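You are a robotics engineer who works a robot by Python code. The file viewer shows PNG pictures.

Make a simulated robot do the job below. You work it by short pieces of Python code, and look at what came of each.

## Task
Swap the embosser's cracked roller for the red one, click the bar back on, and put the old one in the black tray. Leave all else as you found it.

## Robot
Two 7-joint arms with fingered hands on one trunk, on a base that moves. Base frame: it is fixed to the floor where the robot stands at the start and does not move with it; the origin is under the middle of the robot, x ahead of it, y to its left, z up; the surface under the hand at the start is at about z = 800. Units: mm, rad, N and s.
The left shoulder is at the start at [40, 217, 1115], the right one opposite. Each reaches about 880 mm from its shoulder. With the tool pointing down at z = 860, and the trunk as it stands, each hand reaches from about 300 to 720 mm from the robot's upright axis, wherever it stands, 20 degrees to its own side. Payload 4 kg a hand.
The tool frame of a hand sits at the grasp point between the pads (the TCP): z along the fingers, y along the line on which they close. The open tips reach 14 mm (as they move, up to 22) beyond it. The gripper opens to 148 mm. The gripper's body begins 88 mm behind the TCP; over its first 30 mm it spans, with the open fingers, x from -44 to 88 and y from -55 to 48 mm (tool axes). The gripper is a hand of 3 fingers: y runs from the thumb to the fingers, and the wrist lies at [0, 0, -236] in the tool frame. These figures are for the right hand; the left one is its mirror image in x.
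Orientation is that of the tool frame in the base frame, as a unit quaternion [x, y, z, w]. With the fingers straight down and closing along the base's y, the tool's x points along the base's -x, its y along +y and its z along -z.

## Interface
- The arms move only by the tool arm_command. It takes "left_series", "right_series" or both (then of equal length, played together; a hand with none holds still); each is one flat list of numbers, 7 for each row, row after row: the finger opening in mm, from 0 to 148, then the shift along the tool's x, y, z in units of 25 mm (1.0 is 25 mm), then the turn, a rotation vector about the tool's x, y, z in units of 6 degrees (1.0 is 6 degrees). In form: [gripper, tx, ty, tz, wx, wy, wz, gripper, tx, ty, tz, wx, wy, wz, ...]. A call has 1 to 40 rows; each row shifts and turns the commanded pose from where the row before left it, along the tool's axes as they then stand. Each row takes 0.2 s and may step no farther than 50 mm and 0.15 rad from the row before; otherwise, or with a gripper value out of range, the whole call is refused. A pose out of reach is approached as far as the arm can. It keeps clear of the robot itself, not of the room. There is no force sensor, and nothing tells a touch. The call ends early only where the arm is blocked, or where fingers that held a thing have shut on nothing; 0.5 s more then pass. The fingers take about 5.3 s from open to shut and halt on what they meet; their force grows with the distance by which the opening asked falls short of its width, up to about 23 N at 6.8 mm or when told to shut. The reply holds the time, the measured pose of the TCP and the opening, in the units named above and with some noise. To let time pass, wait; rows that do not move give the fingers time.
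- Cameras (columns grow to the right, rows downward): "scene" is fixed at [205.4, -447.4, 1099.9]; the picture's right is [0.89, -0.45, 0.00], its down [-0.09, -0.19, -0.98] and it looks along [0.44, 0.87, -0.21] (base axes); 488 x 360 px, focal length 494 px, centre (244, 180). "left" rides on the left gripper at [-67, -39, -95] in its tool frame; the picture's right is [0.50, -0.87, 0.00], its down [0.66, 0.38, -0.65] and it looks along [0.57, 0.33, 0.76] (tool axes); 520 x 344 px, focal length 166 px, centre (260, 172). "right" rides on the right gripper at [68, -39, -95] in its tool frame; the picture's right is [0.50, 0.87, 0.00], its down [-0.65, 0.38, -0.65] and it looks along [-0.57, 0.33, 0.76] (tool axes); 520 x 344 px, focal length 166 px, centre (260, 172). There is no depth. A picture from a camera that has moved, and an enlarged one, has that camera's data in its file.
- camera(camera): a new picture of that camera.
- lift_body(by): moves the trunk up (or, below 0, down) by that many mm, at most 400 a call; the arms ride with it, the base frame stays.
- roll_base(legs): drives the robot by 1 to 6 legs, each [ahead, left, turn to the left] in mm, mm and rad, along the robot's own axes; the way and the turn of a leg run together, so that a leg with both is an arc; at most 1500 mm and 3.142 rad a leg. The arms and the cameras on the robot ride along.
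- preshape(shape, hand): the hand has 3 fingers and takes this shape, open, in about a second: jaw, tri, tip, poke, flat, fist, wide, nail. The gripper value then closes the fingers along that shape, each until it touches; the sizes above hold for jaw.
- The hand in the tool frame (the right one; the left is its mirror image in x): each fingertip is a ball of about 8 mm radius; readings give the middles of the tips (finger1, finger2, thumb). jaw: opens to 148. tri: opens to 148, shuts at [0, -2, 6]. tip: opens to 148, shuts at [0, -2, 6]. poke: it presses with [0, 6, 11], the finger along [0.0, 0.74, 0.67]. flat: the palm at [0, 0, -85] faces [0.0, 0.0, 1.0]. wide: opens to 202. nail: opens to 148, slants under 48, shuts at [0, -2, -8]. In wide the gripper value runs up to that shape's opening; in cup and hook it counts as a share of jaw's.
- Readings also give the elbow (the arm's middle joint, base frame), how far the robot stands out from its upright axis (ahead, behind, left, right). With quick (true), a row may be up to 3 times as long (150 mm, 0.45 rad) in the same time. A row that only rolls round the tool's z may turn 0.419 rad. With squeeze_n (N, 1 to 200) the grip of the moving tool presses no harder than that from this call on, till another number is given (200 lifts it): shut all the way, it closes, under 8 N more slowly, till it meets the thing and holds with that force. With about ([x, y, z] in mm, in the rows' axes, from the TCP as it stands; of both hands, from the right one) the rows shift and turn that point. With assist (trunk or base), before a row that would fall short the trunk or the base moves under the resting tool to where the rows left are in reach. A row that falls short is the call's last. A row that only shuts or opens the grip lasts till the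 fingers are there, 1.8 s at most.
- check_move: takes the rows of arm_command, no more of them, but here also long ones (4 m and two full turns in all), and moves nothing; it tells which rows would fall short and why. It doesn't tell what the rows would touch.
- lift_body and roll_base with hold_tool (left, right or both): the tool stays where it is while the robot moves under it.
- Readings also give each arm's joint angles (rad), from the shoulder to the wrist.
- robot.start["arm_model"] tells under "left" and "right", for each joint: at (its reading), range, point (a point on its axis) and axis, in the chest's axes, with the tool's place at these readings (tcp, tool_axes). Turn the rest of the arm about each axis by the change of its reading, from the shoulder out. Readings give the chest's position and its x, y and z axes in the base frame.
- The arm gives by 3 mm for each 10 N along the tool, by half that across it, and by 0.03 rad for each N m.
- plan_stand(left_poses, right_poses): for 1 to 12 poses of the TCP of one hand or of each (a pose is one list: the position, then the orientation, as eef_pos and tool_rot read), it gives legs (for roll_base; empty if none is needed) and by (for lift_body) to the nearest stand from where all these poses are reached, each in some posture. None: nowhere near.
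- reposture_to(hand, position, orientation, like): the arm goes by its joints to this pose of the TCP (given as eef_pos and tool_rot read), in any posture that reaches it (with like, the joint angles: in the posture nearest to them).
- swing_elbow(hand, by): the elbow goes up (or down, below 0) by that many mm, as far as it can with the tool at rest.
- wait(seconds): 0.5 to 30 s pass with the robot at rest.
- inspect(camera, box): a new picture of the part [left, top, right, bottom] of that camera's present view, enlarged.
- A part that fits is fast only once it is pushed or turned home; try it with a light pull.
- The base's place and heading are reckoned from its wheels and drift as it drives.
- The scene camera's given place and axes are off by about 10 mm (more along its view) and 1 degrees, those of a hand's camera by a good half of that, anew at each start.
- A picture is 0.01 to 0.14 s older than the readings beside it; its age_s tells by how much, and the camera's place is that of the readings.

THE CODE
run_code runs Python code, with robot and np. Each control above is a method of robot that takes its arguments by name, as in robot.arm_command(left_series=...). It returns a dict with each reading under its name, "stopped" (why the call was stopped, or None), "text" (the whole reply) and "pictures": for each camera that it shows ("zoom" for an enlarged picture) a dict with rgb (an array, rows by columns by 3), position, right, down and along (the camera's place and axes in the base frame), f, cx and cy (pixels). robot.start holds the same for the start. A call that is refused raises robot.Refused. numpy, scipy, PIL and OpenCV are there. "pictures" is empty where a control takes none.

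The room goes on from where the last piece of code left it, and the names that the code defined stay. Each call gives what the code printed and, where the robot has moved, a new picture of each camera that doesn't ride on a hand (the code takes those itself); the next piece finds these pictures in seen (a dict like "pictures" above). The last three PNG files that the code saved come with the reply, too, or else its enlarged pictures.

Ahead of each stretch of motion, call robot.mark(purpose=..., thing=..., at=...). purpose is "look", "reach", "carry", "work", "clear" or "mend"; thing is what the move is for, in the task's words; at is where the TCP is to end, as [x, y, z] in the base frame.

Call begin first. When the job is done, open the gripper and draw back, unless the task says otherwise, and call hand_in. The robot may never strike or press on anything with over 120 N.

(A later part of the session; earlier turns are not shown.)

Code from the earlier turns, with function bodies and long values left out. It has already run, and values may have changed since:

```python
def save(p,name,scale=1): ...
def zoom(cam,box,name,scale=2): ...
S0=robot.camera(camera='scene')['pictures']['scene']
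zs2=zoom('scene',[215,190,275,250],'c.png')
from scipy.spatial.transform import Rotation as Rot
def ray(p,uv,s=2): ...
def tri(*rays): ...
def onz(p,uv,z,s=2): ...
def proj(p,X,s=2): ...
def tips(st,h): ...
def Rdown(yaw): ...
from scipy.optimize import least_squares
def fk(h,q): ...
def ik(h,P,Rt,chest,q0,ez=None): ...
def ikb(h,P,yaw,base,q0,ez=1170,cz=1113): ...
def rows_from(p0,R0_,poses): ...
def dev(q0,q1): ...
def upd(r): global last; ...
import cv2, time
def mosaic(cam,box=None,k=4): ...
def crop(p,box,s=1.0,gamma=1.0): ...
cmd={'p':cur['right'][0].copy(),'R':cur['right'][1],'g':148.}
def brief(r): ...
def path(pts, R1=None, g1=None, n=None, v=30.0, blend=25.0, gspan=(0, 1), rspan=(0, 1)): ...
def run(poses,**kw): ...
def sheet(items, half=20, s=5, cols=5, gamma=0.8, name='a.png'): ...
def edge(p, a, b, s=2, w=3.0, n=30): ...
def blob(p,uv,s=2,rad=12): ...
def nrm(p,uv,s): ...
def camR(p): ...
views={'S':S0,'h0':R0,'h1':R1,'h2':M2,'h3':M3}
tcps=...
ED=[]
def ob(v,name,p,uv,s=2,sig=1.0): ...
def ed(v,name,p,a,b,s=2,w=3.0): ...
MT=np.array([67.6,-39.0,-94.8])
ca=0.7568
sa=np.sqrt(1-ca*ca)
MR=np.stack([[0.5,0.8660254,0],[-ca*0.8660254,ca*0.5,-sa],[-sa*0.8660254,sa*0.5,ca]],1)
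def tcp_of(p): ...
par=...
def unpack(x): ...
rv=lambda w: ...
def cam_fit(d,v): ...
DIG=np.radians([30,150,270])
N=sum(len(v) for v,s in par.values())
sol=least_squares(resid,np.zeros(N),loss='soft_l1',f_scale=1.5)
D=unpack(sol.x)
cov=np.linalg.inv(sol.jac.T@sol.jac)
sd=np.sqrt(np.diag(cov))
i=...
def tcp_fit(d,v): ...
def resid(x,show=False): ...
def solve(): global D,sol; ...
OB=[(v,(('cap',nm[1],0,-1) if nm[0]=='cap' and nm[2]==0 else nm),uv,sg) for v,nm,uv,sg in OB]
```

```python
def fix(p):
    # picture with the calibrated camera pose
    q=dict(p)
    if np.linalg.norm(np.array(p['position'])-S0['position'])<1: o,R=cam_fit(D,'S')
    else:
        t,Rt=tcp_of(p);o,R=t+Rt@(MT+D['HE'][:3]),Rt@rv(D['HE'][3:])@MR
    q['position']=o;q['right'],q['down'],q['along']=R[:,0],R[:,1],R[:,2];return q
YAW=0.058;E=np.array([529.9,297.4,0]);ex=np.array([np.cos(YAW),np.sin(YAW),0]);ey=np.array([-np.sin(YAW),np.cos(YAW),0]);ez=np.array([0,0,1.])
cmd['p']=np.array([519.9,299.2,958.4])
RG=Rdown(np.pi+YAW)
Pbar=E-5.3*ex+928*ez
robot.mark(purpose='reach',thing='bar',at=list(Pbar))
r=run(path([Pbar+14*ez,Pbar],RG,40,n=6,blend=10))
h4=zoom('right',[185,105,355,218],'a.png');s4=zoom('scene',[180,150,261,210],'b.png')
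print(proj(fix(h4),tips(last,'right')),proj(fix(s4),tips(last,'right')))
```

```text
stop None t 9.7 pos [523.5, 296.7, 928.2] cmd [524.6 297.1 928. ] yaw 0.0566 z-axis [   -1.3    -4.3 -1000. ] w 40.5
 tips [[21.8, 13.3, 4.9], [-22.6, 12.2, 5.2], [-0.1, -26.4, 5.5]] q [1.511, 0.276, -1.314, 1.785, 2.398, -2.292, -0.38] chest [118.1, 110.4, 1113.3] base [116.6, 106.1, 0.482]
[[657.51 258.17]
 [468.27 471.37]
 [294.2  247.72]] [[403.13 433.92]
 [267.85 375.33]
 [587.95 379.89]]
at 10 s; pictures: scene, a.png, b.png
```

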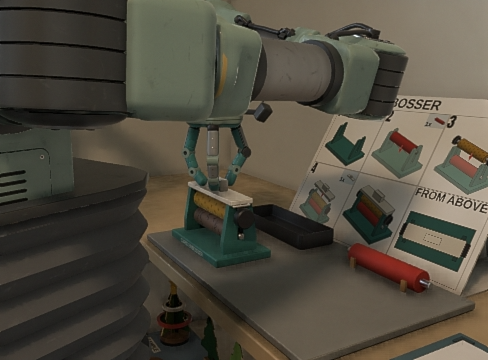

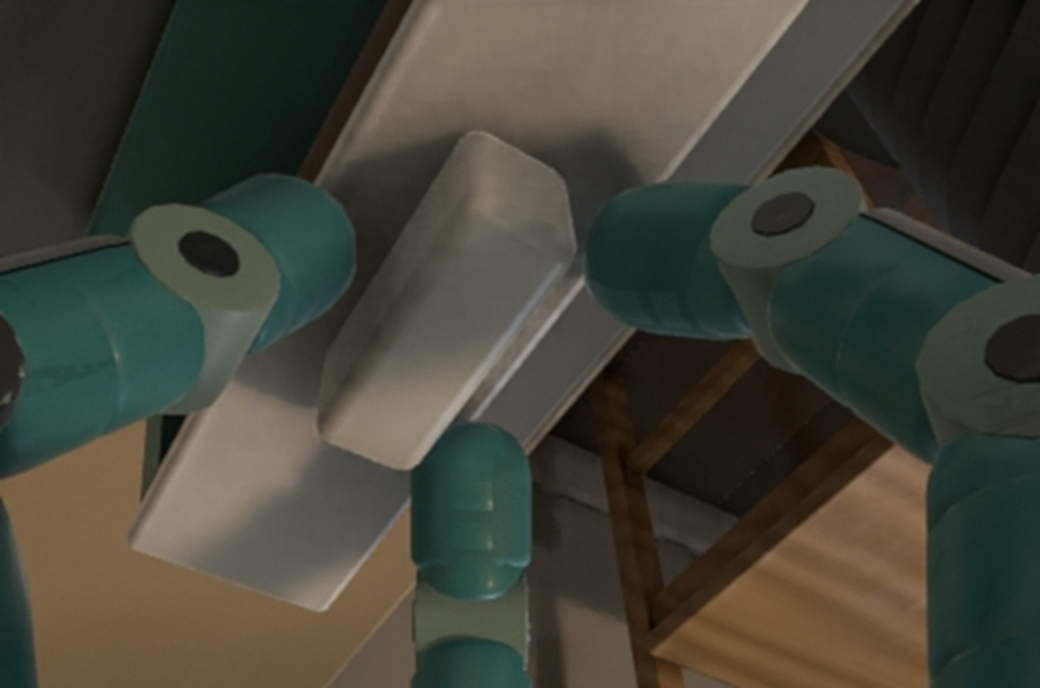

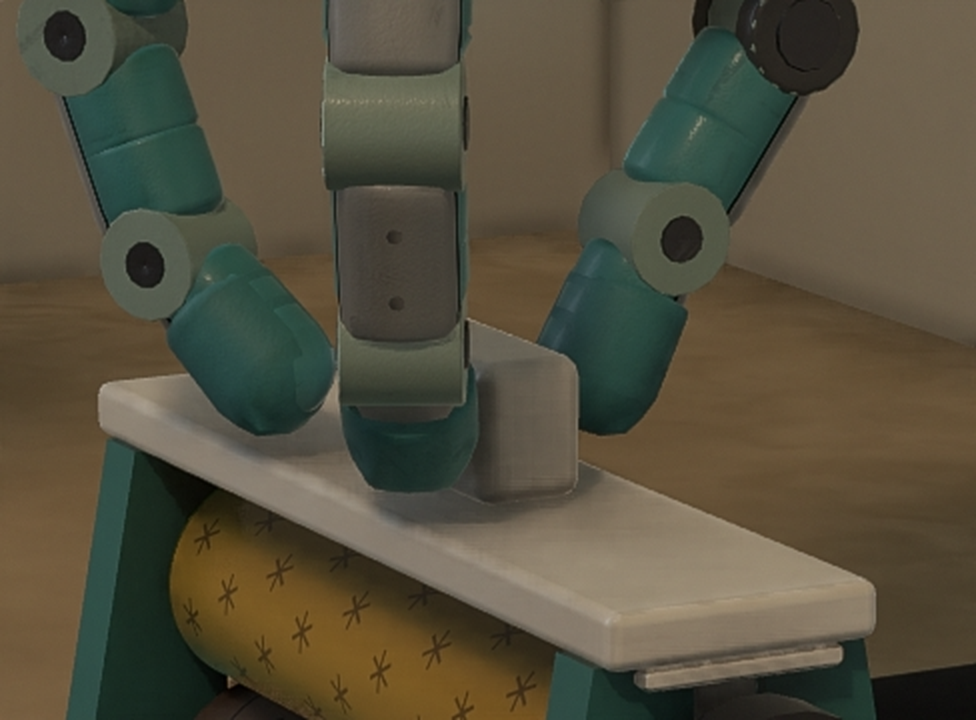

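```python
ref0=zoom('scene',[165,170,280,272],'c.png')
r=run(path([cmd['p']+[1.1,0.4,-1.0]],RG,20,n=4))
h5=zoom('right',[185,105,355,218],'a.png');s5=zoom('scene',[180,150,261,210],'b.png')
def shift(a,b,box,m=25):
    x0,y0,x1,y1=box;A=cv2.cvtColor(np.ascontiguousarray(a['rgb']),cv2.COLOR_RGB2GRAY).astype(np.float32);B=cv2.cvtColor(np.ascontiguousarray(b['rgb']),cv2.COLOR_RGB2GRAY).astype(np.float32)
    B=cv2.copyMakeBorder(B,m,m,m,m,cv2.BORDER_REPLICATE)
    c=cv2.matchTemplate(B[y0:y1+2*m,x0:x1+2*m],A[y0:y1,x0:x1],cv2.TM_CCOEFF_NORMED);j,i=np.unravel_index(c.argmax(),c.shape)
    if not(0<i<2*m and 0<j<2*m): return (i-m,j-m,round(float(c.max()),2))
    sub=lambda l,c0,r_:0.5*(l-r_)/(l-2*c0+r_)
    return (round(float(i-m+sub(*c[j,i-1:i+2])),2),round(float(j-m+sub(*c[j-1:j+2,i])),2),round(float(c.max()),2))
def embcheck(name='c.png'):
    z=zoom('scene',[165,170,280,272],name)
    print('embosser shift px (0.43 mm each): far corner',shift(ref0,z,[55,200,95,245]),'text',shift(ref0,z,[95,238,180,310]),'near corner',shift(ref0,z,[200,305,250,352]),'back corner',shift(ref0,z,[390,270,425,315]));return z
z=embcheck()
```

```text
stop None t 11.8 pos [525.3, 297.0, 927.0] cmd [525.7 297.5 927. ] yaw 0.0566 z-axis [   -1.3    -4.3 -1000. ] w 23.2
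 tips [[6.4, 8.5, 1.9], [-7.4, 8.3, 1.7], [-0.8, -18.1, 5.2]] q [1.506, 0.272, -1.302, 1.78, 2.41, -2.314, -0.37] chest [116.3, 109.6, 1109.9] base [116.6, 106.1, 0.482]
embosser shift px (0.43 mm each): far corner (0.0, -0.01, 1.0) text (0.01, -0.02, 1.0) near corner (0.02, 0.0, 0.99) back corner (0.04, -0.01, 1.0)
at 12 s; pictures: scene, a.png, b.png, c.png
```

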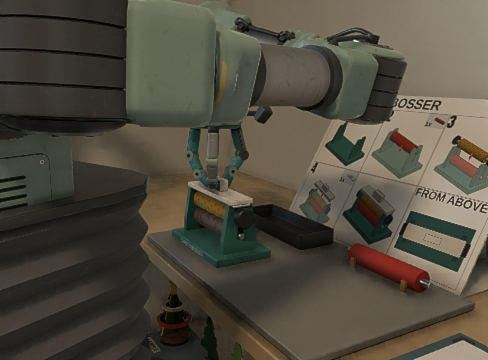

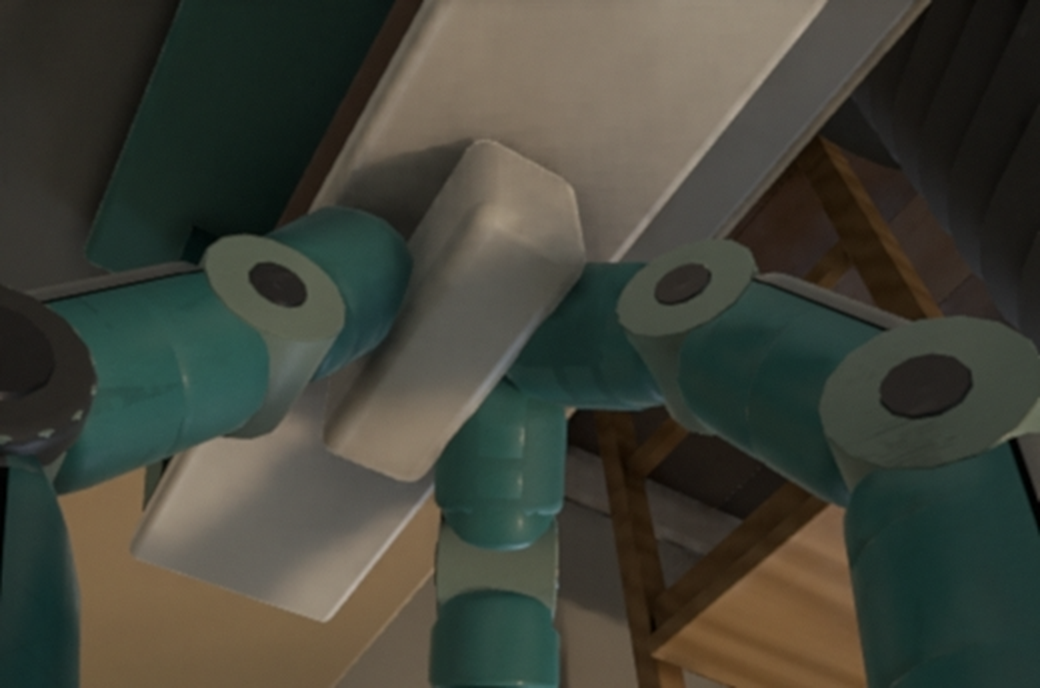

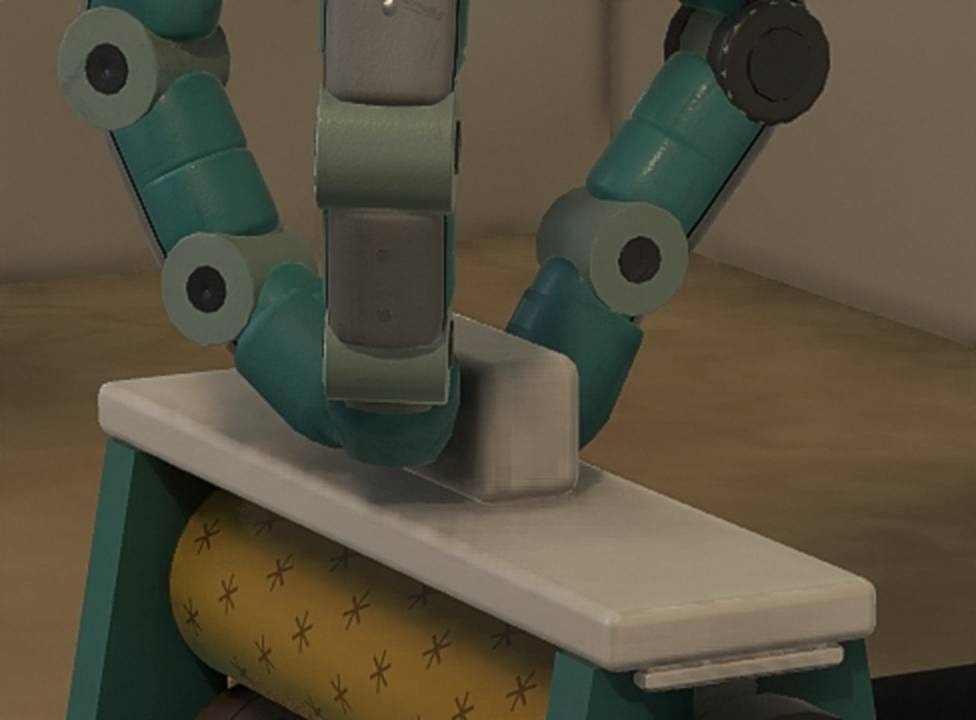

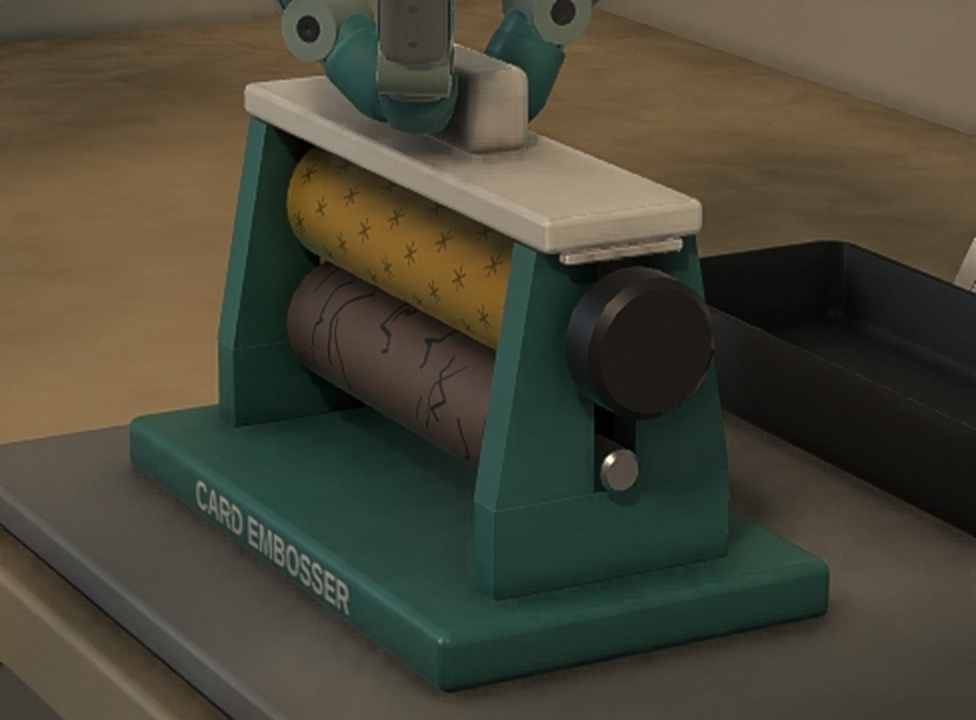

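```python
robot.mark(purpose='work',thing='bar',at=list(cmd['p']+6*ez))
r=run([(cmd['p'],RG,14)])
h6=zoom('right',[185,0,355,218],'a.png');BAR_SEAT=(cmd['p'].copy(),dict(last))
r=run(path([cmd['p']+6*ez],n=5))
h7=zoom('right',[185,0,355,218],'b.png');z=embcheck()
```

```text
stop None t 12.6 pos [525.0, 297.0, 926.9] cmd [525.7 297.5 927. ] yaw 0.0566 z-axis [   -4.1    -4.4 -1000. ] w 23.1
 tips [[6.4, 8.5, 1.9], [-7.4, 8.3, 1.7], [-0.8, -18.1, 5.2]] q [1.506, 0.272, -1.302, 1.778, 2.41, -2.313, -0.37] chest [116.2, 109.6, 1109.8] base [116.6, 106.1, 0.482]
stop None t 13.9 pos [524.8, 297.7, 933.4] cmd [525.7 297.5 933. ] yaw 0.0552 z-axis [   -5.6    -3.  -1000. ] w 23.2
 tips [[6.8, 7.1, 2.3], [-8.0, 6.1, 1.5], [-0.5, -18.6, 5.1]] q [1.522, 0.272, -1.304, 1.775, 2.426, -2.313, -0.37] chest [116.3, 109.5, 1109.9] base [116.7, 106.1, 0.482]
embosser shift px (0.43 mm each): far corner (0.33, 0.17, 0.99) text (0.16, -0.02, 0.97) near corner (0.25, 0.13, 0.99) back corner (0.22, 0.17, 0.99)
at 14 s; pictures: scene, a.png, b.png, c.png
```

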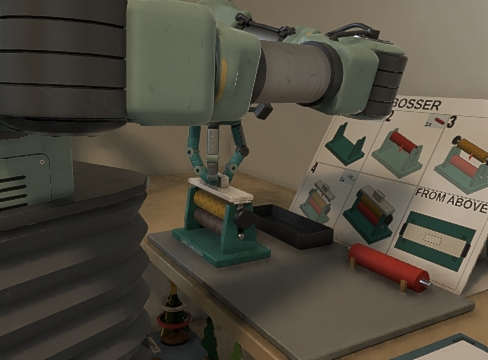

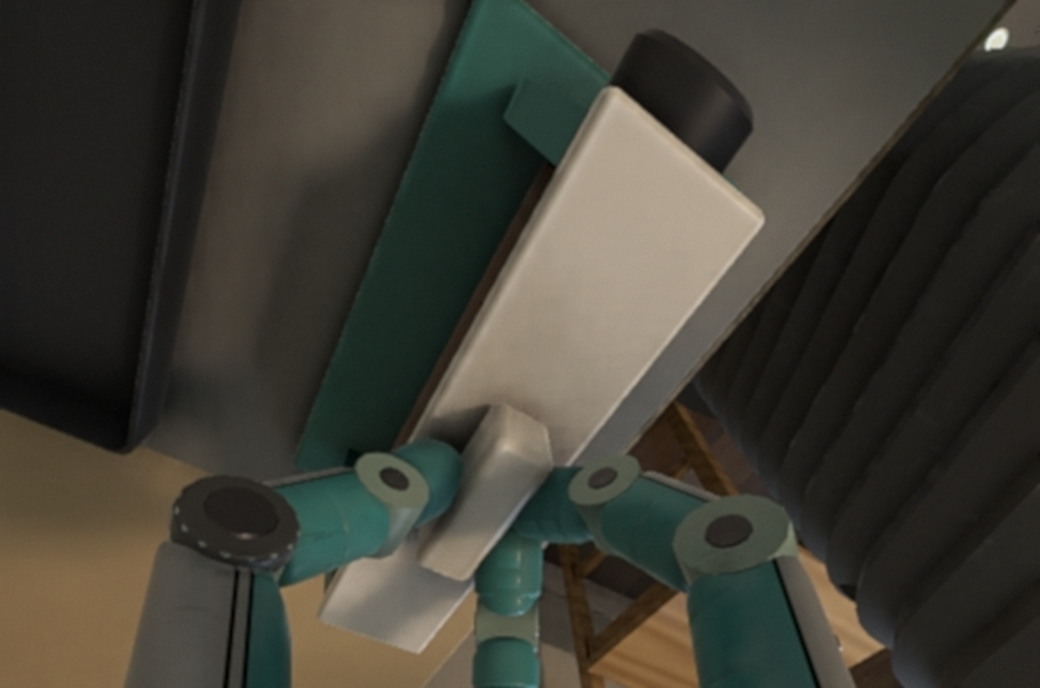

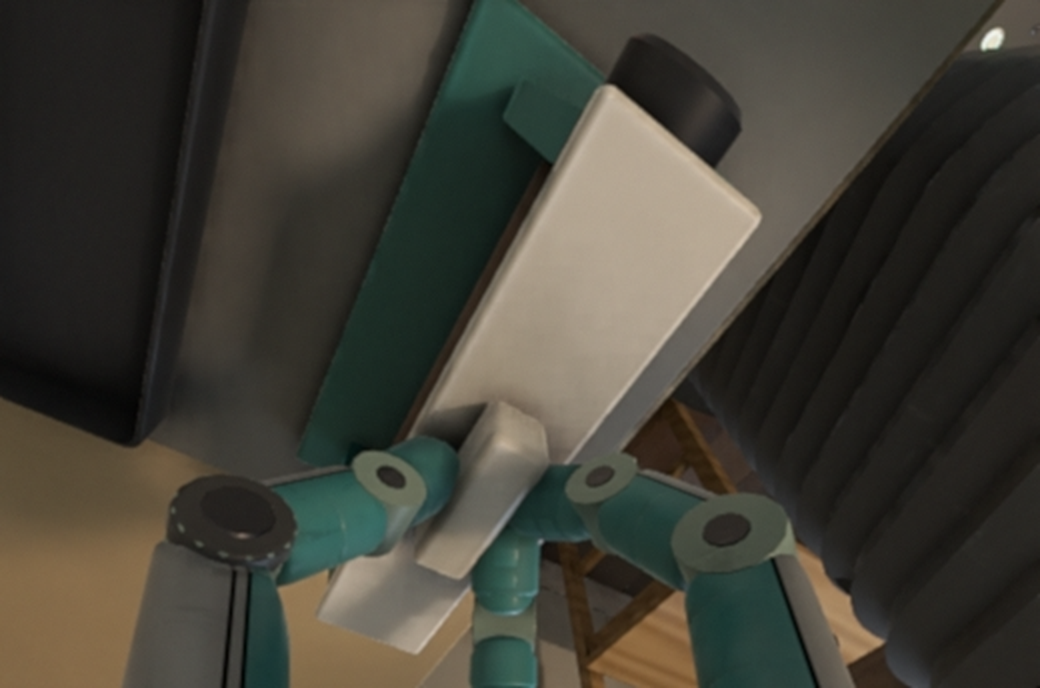

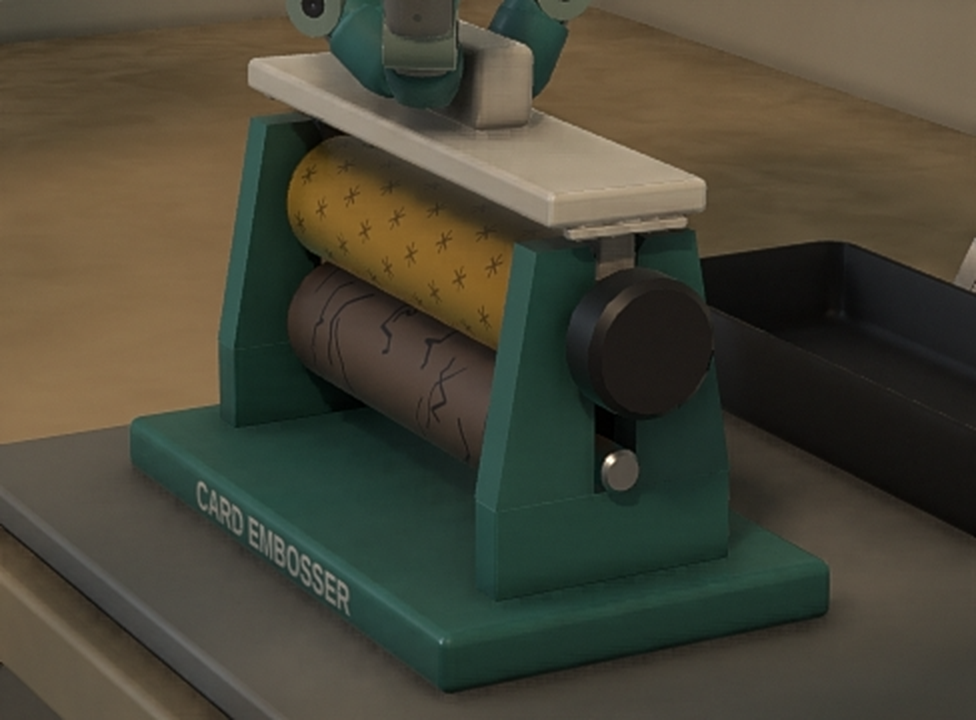

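```python
robot.mark(purpose='carry',thing='bar',at=list(cmd['p']+20*ez))
r=run(path([cmd['p']+20*ez],n=5))
h8=zoom('right',[185,0,355,218],'a.png');s8=zoom('scene',[180,160,261,220],'b.png');z=embcheck()
```

```text
stop None t 15.4 pos [525.0, 299.4, 953.8] cmd [525.7 297.5 953. ] yaw 0.0552 z-axis [   -2.8    -2.9 -1000. ] w 23.7
 tips [[6.7, 6.9, 3.5], [-7.1, 7.3, 2.7], [0.9, -17.1, 2.9]] q [1.578, 0.271, -1.311, 1.761, 2.473, -2.309, -0.372] chest [117.4, 109.9, 1109.3] base [116.7, 106.1, 0.482]
embosser shift px (0.43 mm each): far corner (0.14, -0.02, 1.0) text (0.14, -0.15, 0.98) near corner (0.18, -0.03, 0.99) back corner (0.17, -0.05, 1.0)
at 15 s; pictures: scene, a.png, b.png, c.png
```

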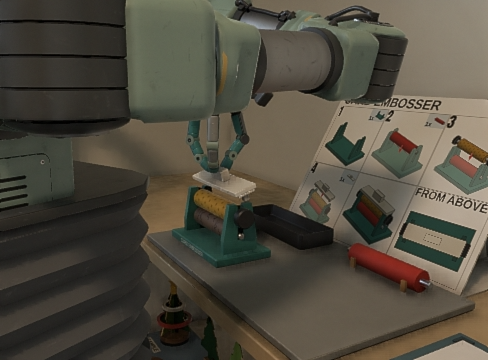

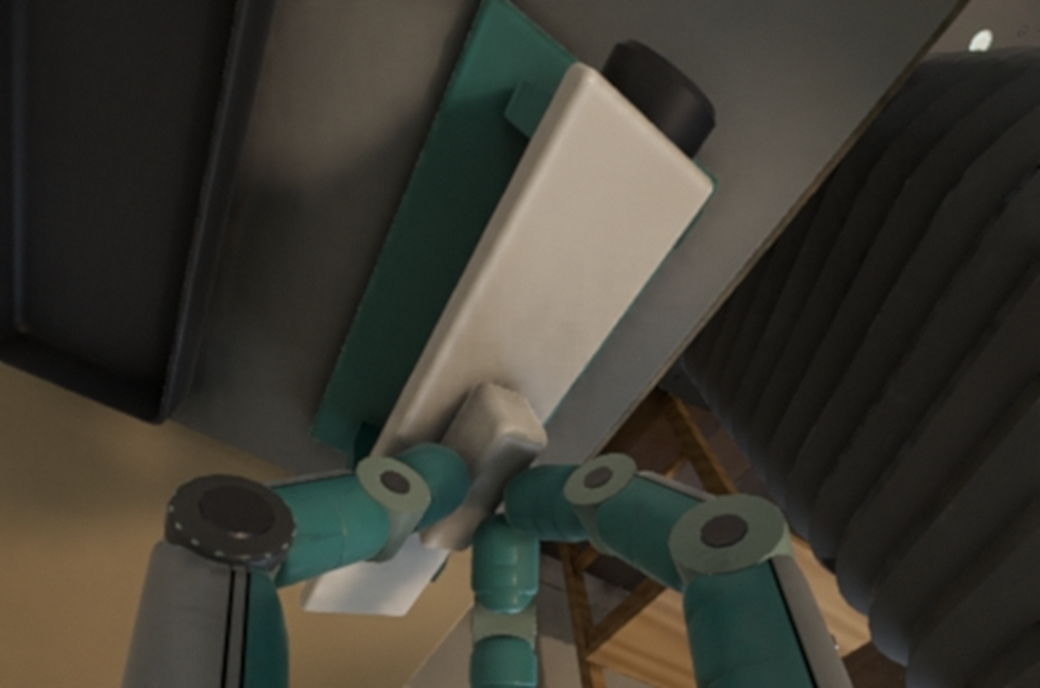

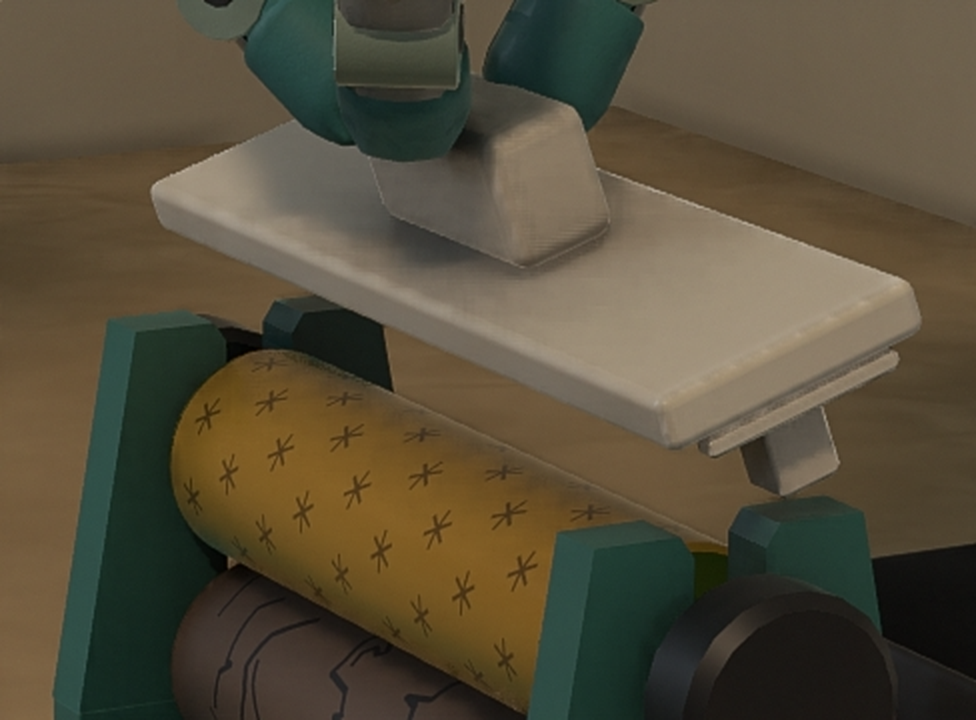

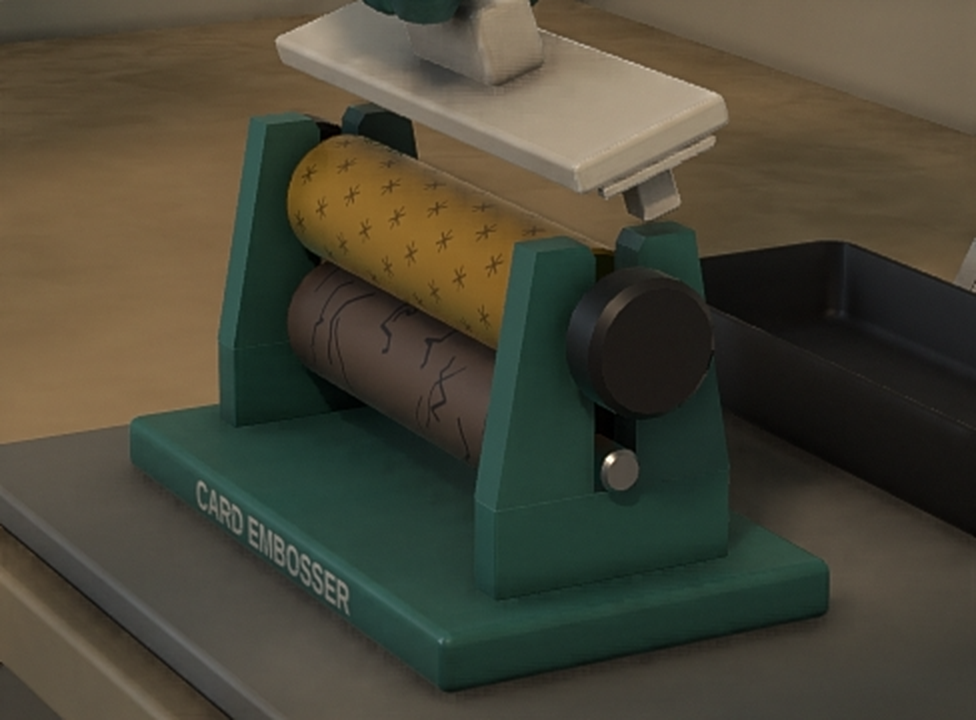

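```python
SL=(20,80,-7.6,0,1.4);HA=(8,21.8,0,19.9,2.5)
def box_edge(B,ax,s1,s2):
    hx,hy,z0,z1,rr=B;hx-=rr;hy-=rr;zz={1:z1-rr,-1:z0+rr}
    if ax=='y': A=[s1*hx,0,zz[s2]];U=[0,1,0]
    elif ax=='x': A=[0,s1*hy,zz[s2]];U=[1,0,0]
    else: A=[s1*hx,s2*hy,(z0+z1)/2];U=[0,0,1]
    return np.array(A,float),np.array(U,float),rr,np.array([0,0,(z0+z1)/2])
def fit_body(edges,p0,R0_,pts=()):
    # edges: (fixed picture, (A,U,r,centre), uv list in shown px, scale)
    def f(x):
        R=rv(x[3:])@R0_;p=p0+x[:3];out=list(x[:3]*0.003)+list(x[3:]*0.1)
        for pic,(A,U,rr,cen),uvs,s in edges:
            A_=p+R@A;U_=R@U
            for uv in uvs:
                o,d=ray(pic,uv,s);n=np.cross(d,U_);n/=np.linalg.norm(n)
                if n@(R@(A-cen))<0:n=-n
                out.append((o-A_)@n-rr)
        for pic,L,uv,s in pts:
            o,d=ray(pic,uv,s);out+=list(np.cross(p+R@np.array(L,float)-o,d))
        return out
    s=least_squares(f,np.zeros(6),loss='soft_l1',f_scale=0.4)
    return p0+s.x[:3],rv(s.x[3:])@R0_,s.fun[6:]
RE=rv([0,0,YAW])
def E_(pic,B,key,a,b,s=2,w=3): return (fix(pic),box_edge(B,*key),edge(pic,a,b,s,w),s)
eds=[E_(h8,SL,('y',1,-1),(568,72),(378,450)),E_(h8,SL,('y',-1,1),(708,198),(552,415)),E_(h8,SL,('x',-1,1),(592,68),(708,174)),E_(h8,SL,('x',1,1),(312,611),(400,616)),
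E_(s8,SL,('y',-1,-1),(170,232),(660,445)),E_(s8,SL,('y',1,1),(605,170),(900,275)),E_(s8,SL,('x',1,1),(160,181),(290,122)),E_(s8,HA,('z',1,-1),(590,150),(607,205))]
pb,Rb_,res=fit_body(eds,E+930*ez,RE);print(pb,np.degrees(Rot.from_matrix(RE.T@Rb_).as_rotvec()),res)
print('tips in bar frame',(tips(last,'right')-pb)@Rb_)
g1=zoom('right',[212,118,300,176],'a.png');g2=zoom('scene',[190,145,250,190],'b.png');g3=zoom('right',[185,0,355,218],'c.png')
print(shift(h8,g3,[270,20,370,110]),shift(h8,g3,[145,280,220,320]))
```

```text
[536.6  298.87 928.38] [ -0.05 -18.55  -0.41] [-0.28 -0.25 -0.25 -0.11  0.16 -0.    1.1   0.19 -0.24 -0.68 -0.25 -0.19 -0.35 -0.42 -0.    0.01]
tips in bar frame [[-10.49  -5.61  26.69]
 [-10.69   8.19  27.55]
 [ 12.4    0.29  19.54]]
(0.0, 0.0, 1.0) (-0.02, -0.01, 1.0)
at 15 s; pictures: a.png, b.png, c.png
```

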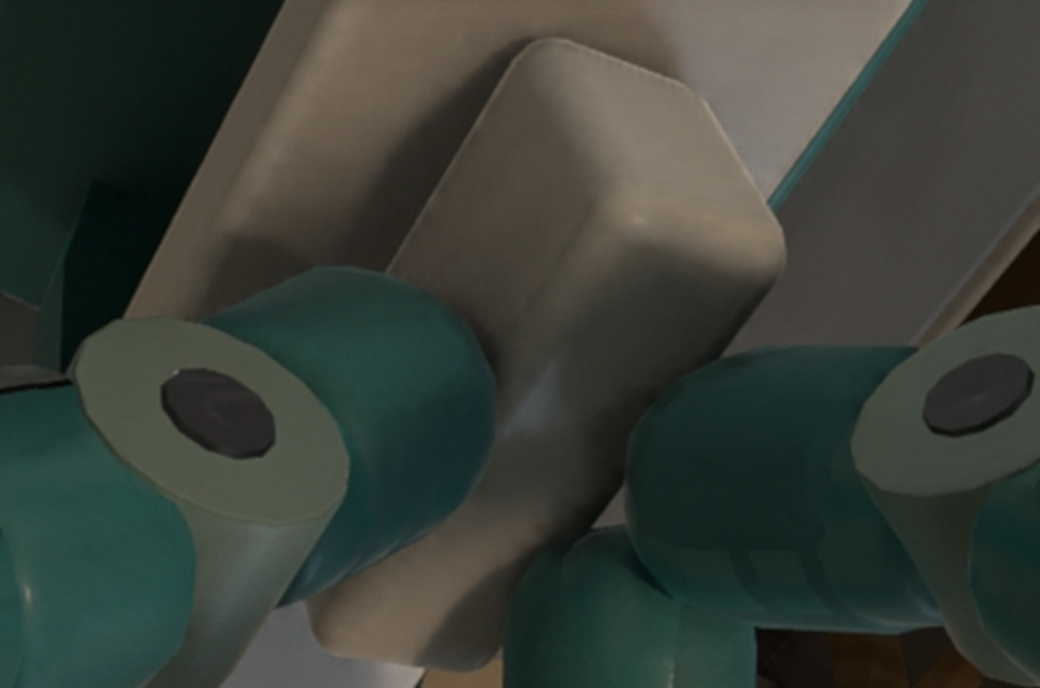

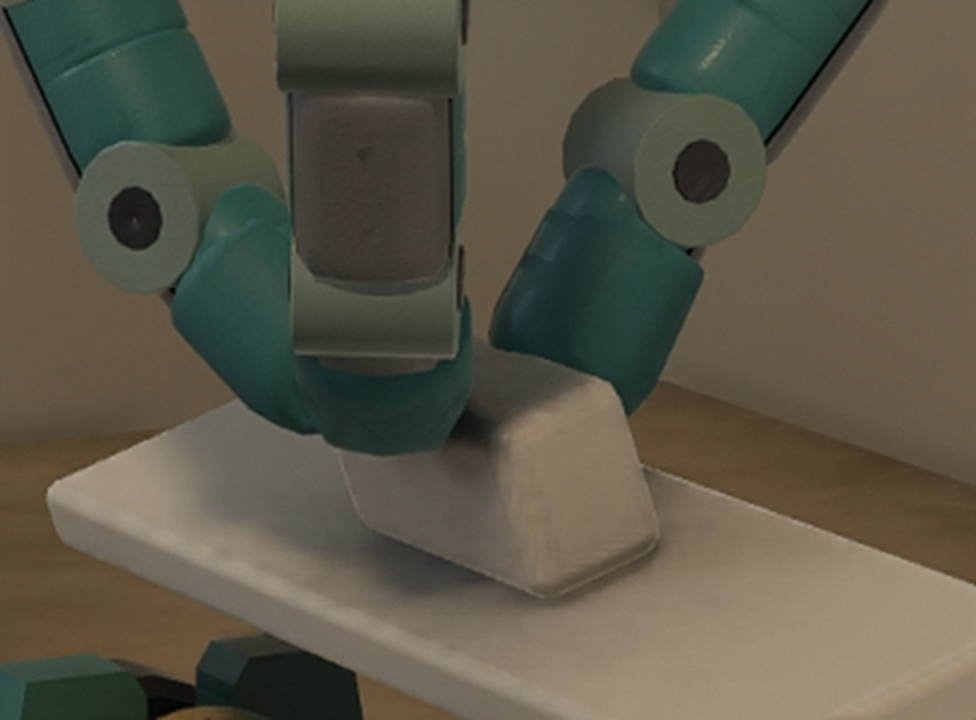

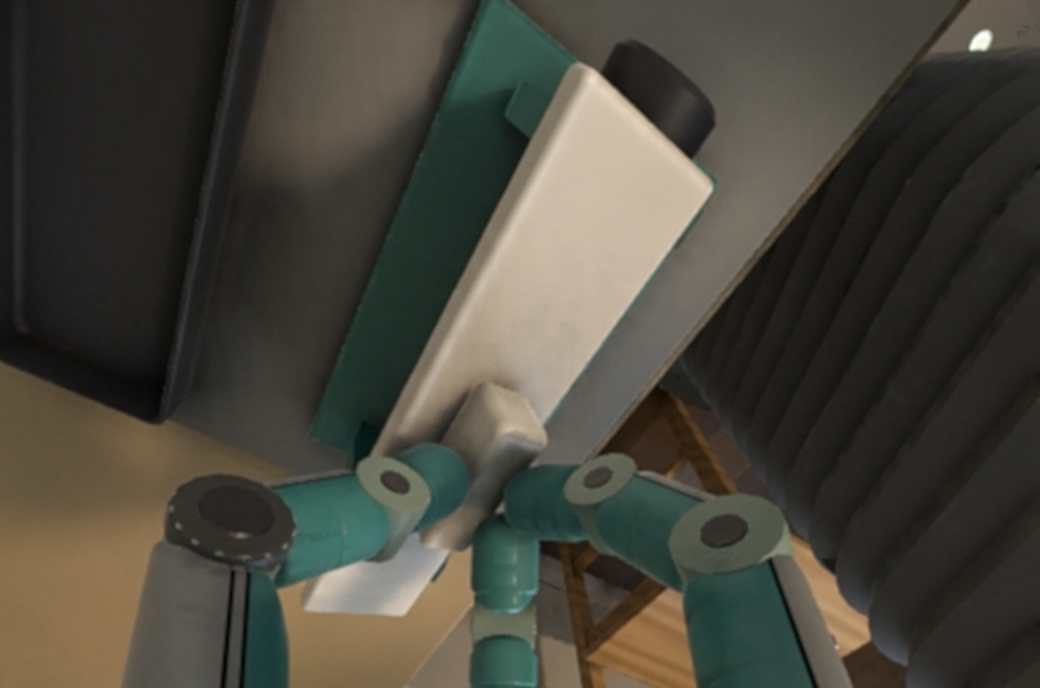

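```python
def hand_for(pb,Rb,pd,Rd):
    # commanded hand pose that takes a held body from pose (pb,Rb) to (pd,Rd)
    dR=Rd@Rb.T
    return pd+dR@(cmd['p']-pb),Rot.from_matrix(dR)*cmd['R']
P1,R1_=hand_for(pb,Rb_,E+925*ez,RE);print(P1)
robot.mark(purpose='mend',thing='bar',at=list(P1))
r=run(path([P1],R1_,n=5))
h9=zoom('right',[185,0,355,218],'a.png');s9=zoom('scene',[180,160,261,220],'b.png');z=embcheck()
print(shift(h8,h9,[270,20,370,110]),shift(h8,h9,[145,280,220,320]),shift(h8,h9,[220,180,280,230]))
```

```text
[527.41 296.44 951.83]
stop None t 16.8 pos [526.4, 296.9, 952.7] cmd [527.4 296.4 951.8] yaw 0.0650 z-axis [-316.5  -17.2 -948.4] w 18.8
 tips [[10.6, 8.4, 4.3], [-9.1, 9.4, 4.3], [-0.3, -17.4, 5.2]] q [1.518, 0.29, -1.257, 1.531, 2.677, -2.307, -0.569] chest [117.6, 109.9, 1109.3] base [116.6, 106.1, 0.482]
embosser shift px (0.43 mm each): far corner (0.13, -0.02, 1.0) text (0.12, -0.12, 0.98) near corner (0.15, -0.02, 0.99) back corner (0.15, -0.03, 0.99)
(0.61, 0.36, 0.85) (2.33, -1.56, 0.67) (1.36, -2.19, 0.95)
at 17 s; pictures: scene, a.png, b.png, c.png
```

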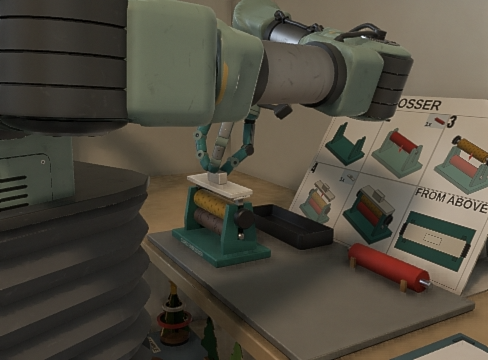

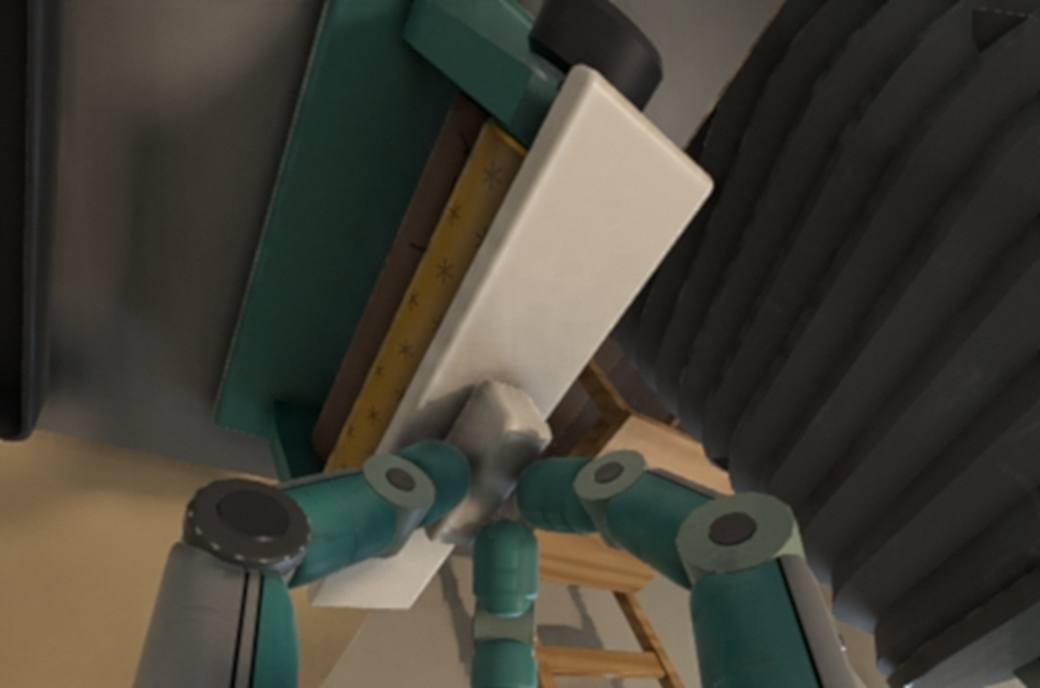

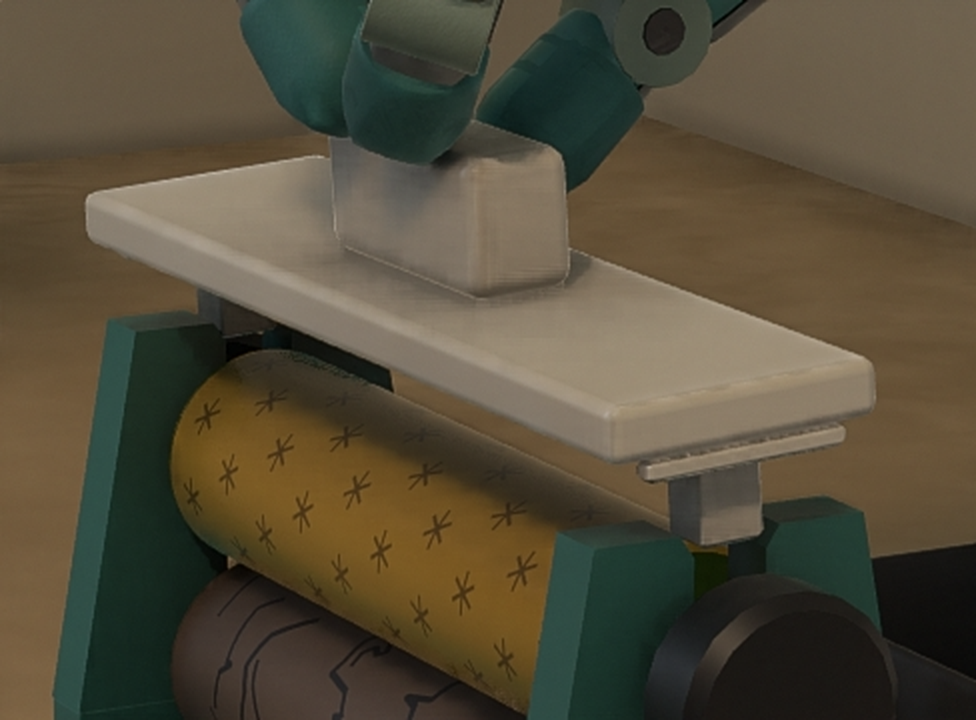

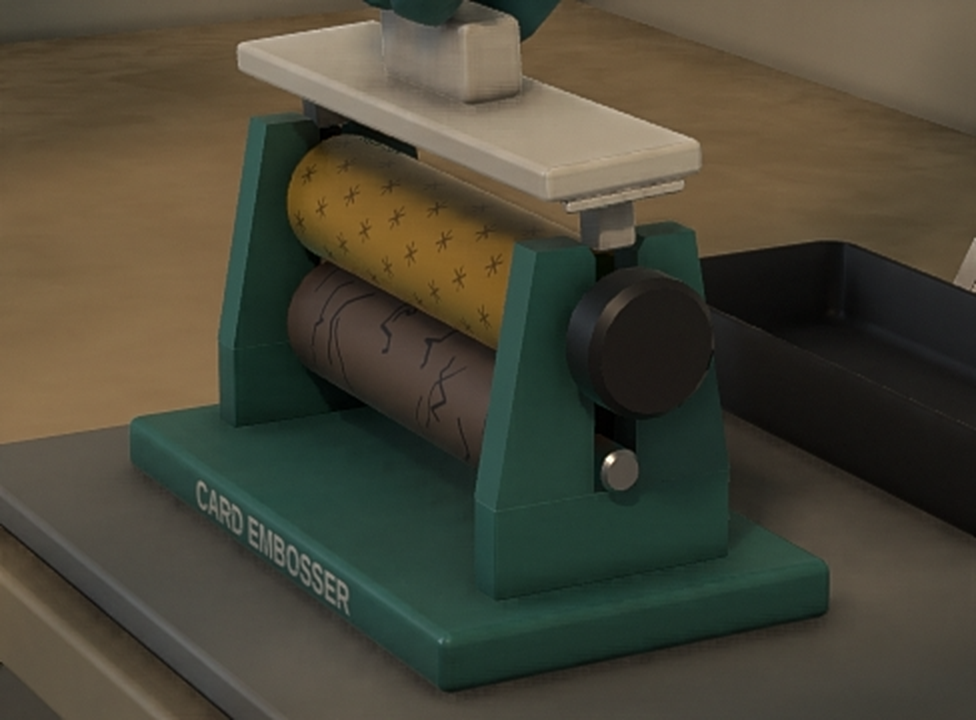

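```python
eds=[E_(h9,SL,('y',1,-1),(568,74),(382,448)),E_(h9,SL,('y',-1,1),(708,196),(552,415)),E_(h9,SL,('x',-1,1),(592,70),(708,174)),E_(h9,SL,('x',1,1),(318,605),(404,609)),
E_(s9,SL,('y',-1,-1),(140,260),(600,460)),E_(s9,SL,('y',1,1),(585,252),(860,353)),E_(s9,SL,('x',1,1),(100,190),(310,156)),E_(s9,HA,('z',1,-1),(568,200),(570,245)),E_(s9,SL,('z',1,-1),(875,372),(875,402)),E_(s9,SL,('z',-1,1),(85,203),(86,228))]
pb,Rb_,res=fit_body(eds,E+925*ez,RE);print(pb,RE.T@(pb-E),np.degrees(Rot.from_matrix(RE.T@Rb_).as_rotvec()),res)
print('tips in bar frame',(tips(last,'right')-pb)@Rb_)
for s_ in (-70,70): print('tongue',RE.T@(pb+Rb_@[0,s_,-19.6]-E))
def onplane(p,uv,P0,n,s=2):
    o,d=ray(fix(p),uv,s);return o+d*((P0-o)@n)/(d@n)
for nm,uv in dict(tongueBL=(701,546),tongueBR=(764,536),cheekTL=(588,549),chamTL=(681,538),chamBL=(695,556),chamBR=(766,544),chamTR=(779,522),cheekTR=(863,511)).items(): print(nm,RE.T@(onplane(s9,uv,E-74.3*ey,ey)-E))
for nm,uv in dict(slotBL=(399,598),slotTL=(399,445),slotR=(469,480)).items(): print(nm,RE.T@(onplane(zs2,uv,E-74.3*ey,ey)-E))
for nm,uv in dict(axle=(445,561),axtop=(445,525),axbot=(445,597),knob=(503,355),knobtop=(503,232),knobbot=(495,473)).items(): print(nm,RE.T@(onplane(zs2,uv,E,ex)-E))
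```

```text
[528.36 296.88 923.66] [ -1.57  -0.43 923.66] [-0.38 -3.1   0.42] [-0.14 -0.67 -0.23  0.1  -0.25 -0.1  -0.08 -0.3   0.07 -0.45 -0.12 -0.27  0.04  0.26  0.03  0.02 -0.02  0.09 -0.26 -0.09]
tips in bar frame [[ -9.79 -10.62  28.08]
 [-10.69   9.07  28.65]
 [ 13.89   0.34  17.87]]
tongue [ -0.01 -70.55 904.57]
tongue [ -1.01  69.44 903.62]
tongueBL [ -3.54 -74.3  901.6 ]
tongueBR [  5.76 -74.3  901.76]
cheekTL [-19.94 -74.3  903.27]
chamTL [ -6.47 -74.3  903.02]
chamBL [ -4.41 -74.3  900.39]
chamBR [  6.06 -74.3  900.65]
chamTR [  7.97 -74.3  903.34]
cheekTR [ 20.58 -74.3  903.25]
slotBL [ -4.39 -74.3  846.54]
slotTL [ -4.51 -74.3  867.23]
slotR [  5.96 -74.3  860.93]
axle [ -0.   -78.55 852.1 ]
axtop [  0.   -78.49 856.94]
axbot [  0.   -78.62 847.24]
knob [ -0.   -92.86 883.46]
knobtop [ -0.   -92.58 899.44]
knobbot [  0.   -91.12 867.46]
at 17 s; pictures: none, as the robot has not moved
```

```python
Pa,Ra=hand_for(pb,Rb_,E+0.2*ex+922*ez,RE);P1,R1_=hand_for(pb,Rb_,E+0.2*ex+913.5*ez,RE)
robot.mark(purpose='mend',thing='bar',at=list(P1))
r=run(path([Pa,P1],R1_,n=6,rspan=(0,0.3),blend=1))
s10=zoom('scene',[180,160,261,220],'b.png');z=embcheck()
```

```text
stop None t 18.3 pos [528.1, 297.5, 942.4] cmd [530.7 296.9 941.7] yaw 0.0598 z-axis [-369.4  -10.6 -929.2] w 18.4
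 tips [[9.2, 8.3, 3.9], [-8.5, 9.5, 4.9], [-0.3, -17.4, 5.2]] q [1.482, 0.295, -1.243, 1.491, 2.686, -2.302, -0.607] chest [117.5, 109.9, 1109.3] base [116.7, 106.1, 0.482]
embosser shift px (0.43 mm each): far corner (0.15, -0.02, 1.0) text (0.14, -0.14, 0.98) near corner (0.19, -0.03, 0.99) back corner (0.16, -0.04, 0.99)
at 18 s; pictures: scene, b.png, c.png
```

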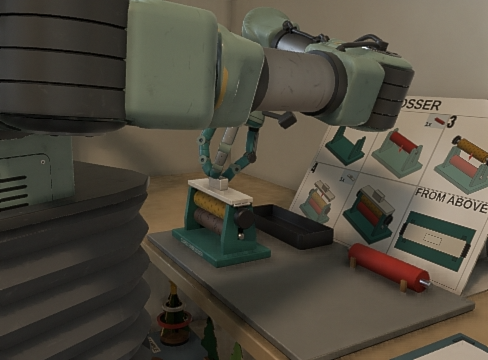

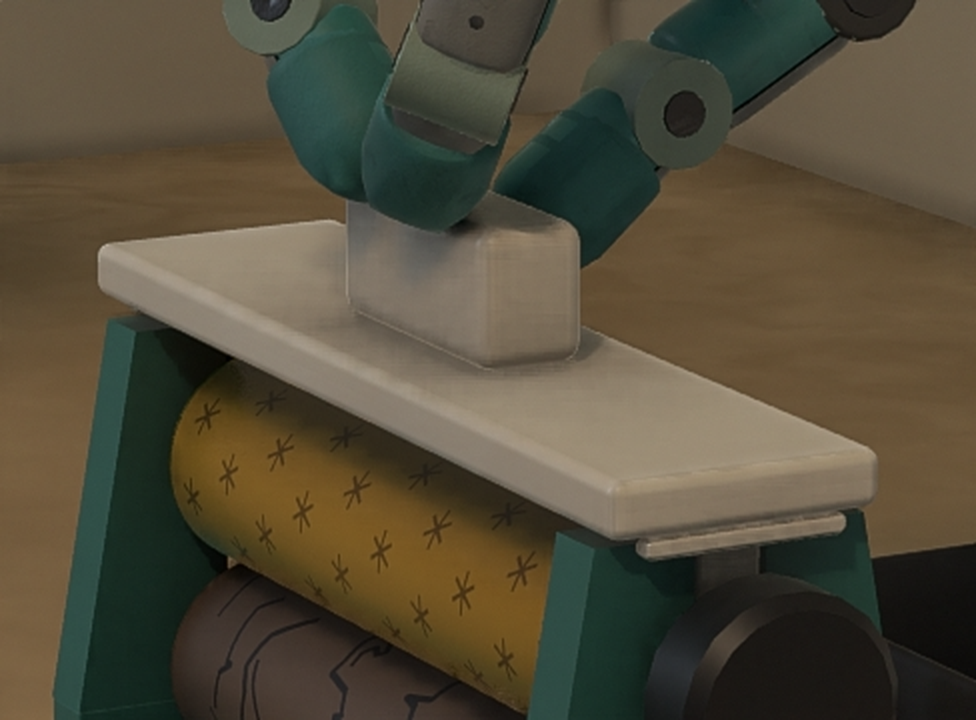

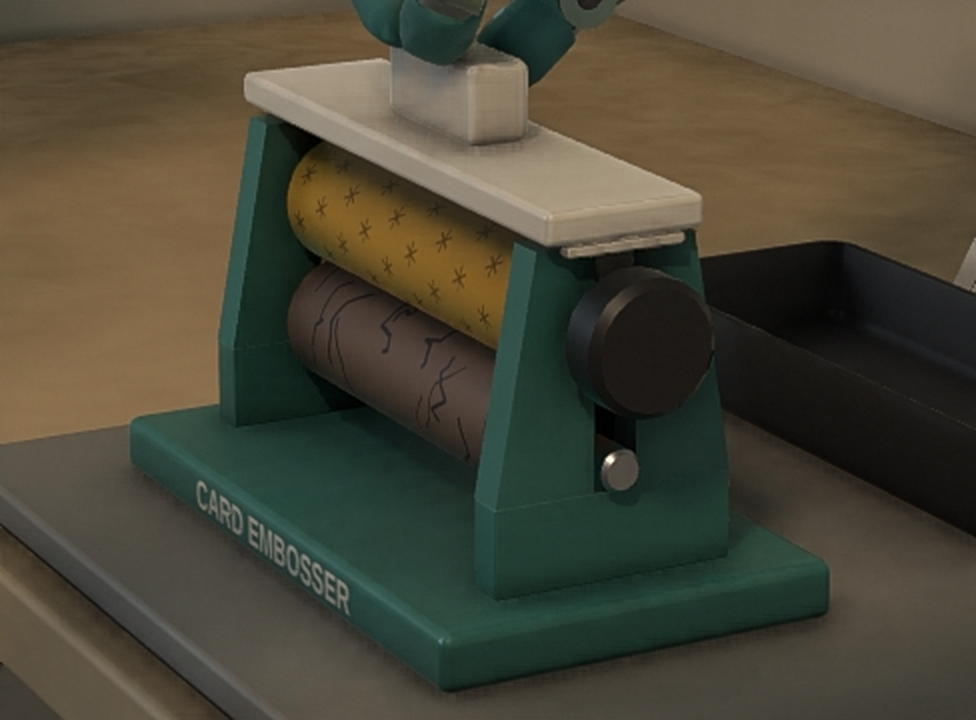

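```python
RB=Rdown(np.pi/2+YAW)
Pb2=E-11.3*ey+0.3*ex+929*ez
robot.mark(purpose='mend',thing='bar',at=list(Pb2))
p0=cmd['p'].copy();pre=[(p0,cmd['R'],g) for g in (22,28,33)];g0=cmd['g'];cmd['g']=33
ps=path([p0+[-1,-3,12],Pb2+24*ez,Pb2],RB,46,n=22,blend=12,gspan=(0,0.2),rspan=(0.0,0.72))
print(max((a[1].inv()*b[1]).magnitude() for a,b in zip(ps[:-1],ps[1:])))
r=run(pre+ps)
h11=zoom('right',[150,0,370,218],'a.png');s11=zoom('scene',[180,160,261,220],'b.png');z=embcheck()
```

```text
0.1517569300239323
Traceback (most recent call last):
  File "code35", line 8, in <module>
    r=run(pre+ps)
  File "code21", line 26, in run
    r=robot.arm_command(right_series=rows_from(cmd['p'],cmd['R'],poses),**kw)
Refused: row 14 steps farther than a row can; nothing moved
at 18 s; pictures: scene
```

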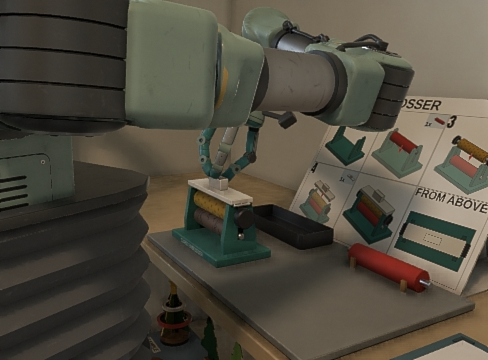

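```python
cmd['g']=33
ps=path([p0+[-1,-3,12],Pb2+24*ez,Pb2],RB,46,n=24,blend=12,gspan=(0,0.2),rspan=(0.05,0.76))
print(max((a[1].inv()*b[1]).magnitude() for a,b in zip(ps[:-1],ps[1:])))
def rad(g): return np.interp(g,[0,40.5,64.2,148],[8,25.7,39.8,82])
cl=[]
for P,R,g in ps:
    T=P+R.apply(np.c_[np.cos(DIG)*rad(g),np.sin(DIG)*rad(g),[5.5]*3]);Lc=(T-E-923.3*ez)@RE
    cl.append(np.linalg.norm(np.maximum(np.abs(Lc)-[8,21.8,10],0),axis=1).min()-8)
print(np.round(cl,1))
assert min(cl)>0
r=run(pre+ps)
h11=zoom('right',[150,0,370,218],'a.png');s11=zoom('scene',[180,160,261,220],'b.png');z=embcheck()
```

```text
0.1411320653296418
[0.8 1.7 3.2 4.3 5.2 5.9 7.  7.9 7.6 7.4 5.6 3.8 3.6 4.8 6.7 8.7 8.8 8.8 8.8 8.8 8.8 8.8 8.8 8.8]
stop None t 24.9 pos [531.1, 285.9, 929.2] cmd [530.9 286.1 929. ] yaw -1.5108 z-axis [    1.9     2.1 -1000. ] w 43.8
 tips [[26.4, 15.5, 6.2], [-26.8, 15.3, 5.6], [0.0, -31.2, 5.8]] q [1.766, 0.332, -1.644, 1.81, 2.321, -1.836, 0.895] chest [118.5, 110.4, 1109.5] base [116.6, 106.1, 0.482]
embosser shift px (0.43 mm each): far corner (0.12, -0.02, 1.0) text (0.12, -0.11, 0.98) near corner (0.14, -0.02, 0.99) back corner (0.13, -0.01, 0.99)
at 25 s; pictures: scene, a.png, b.png, c.png
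```

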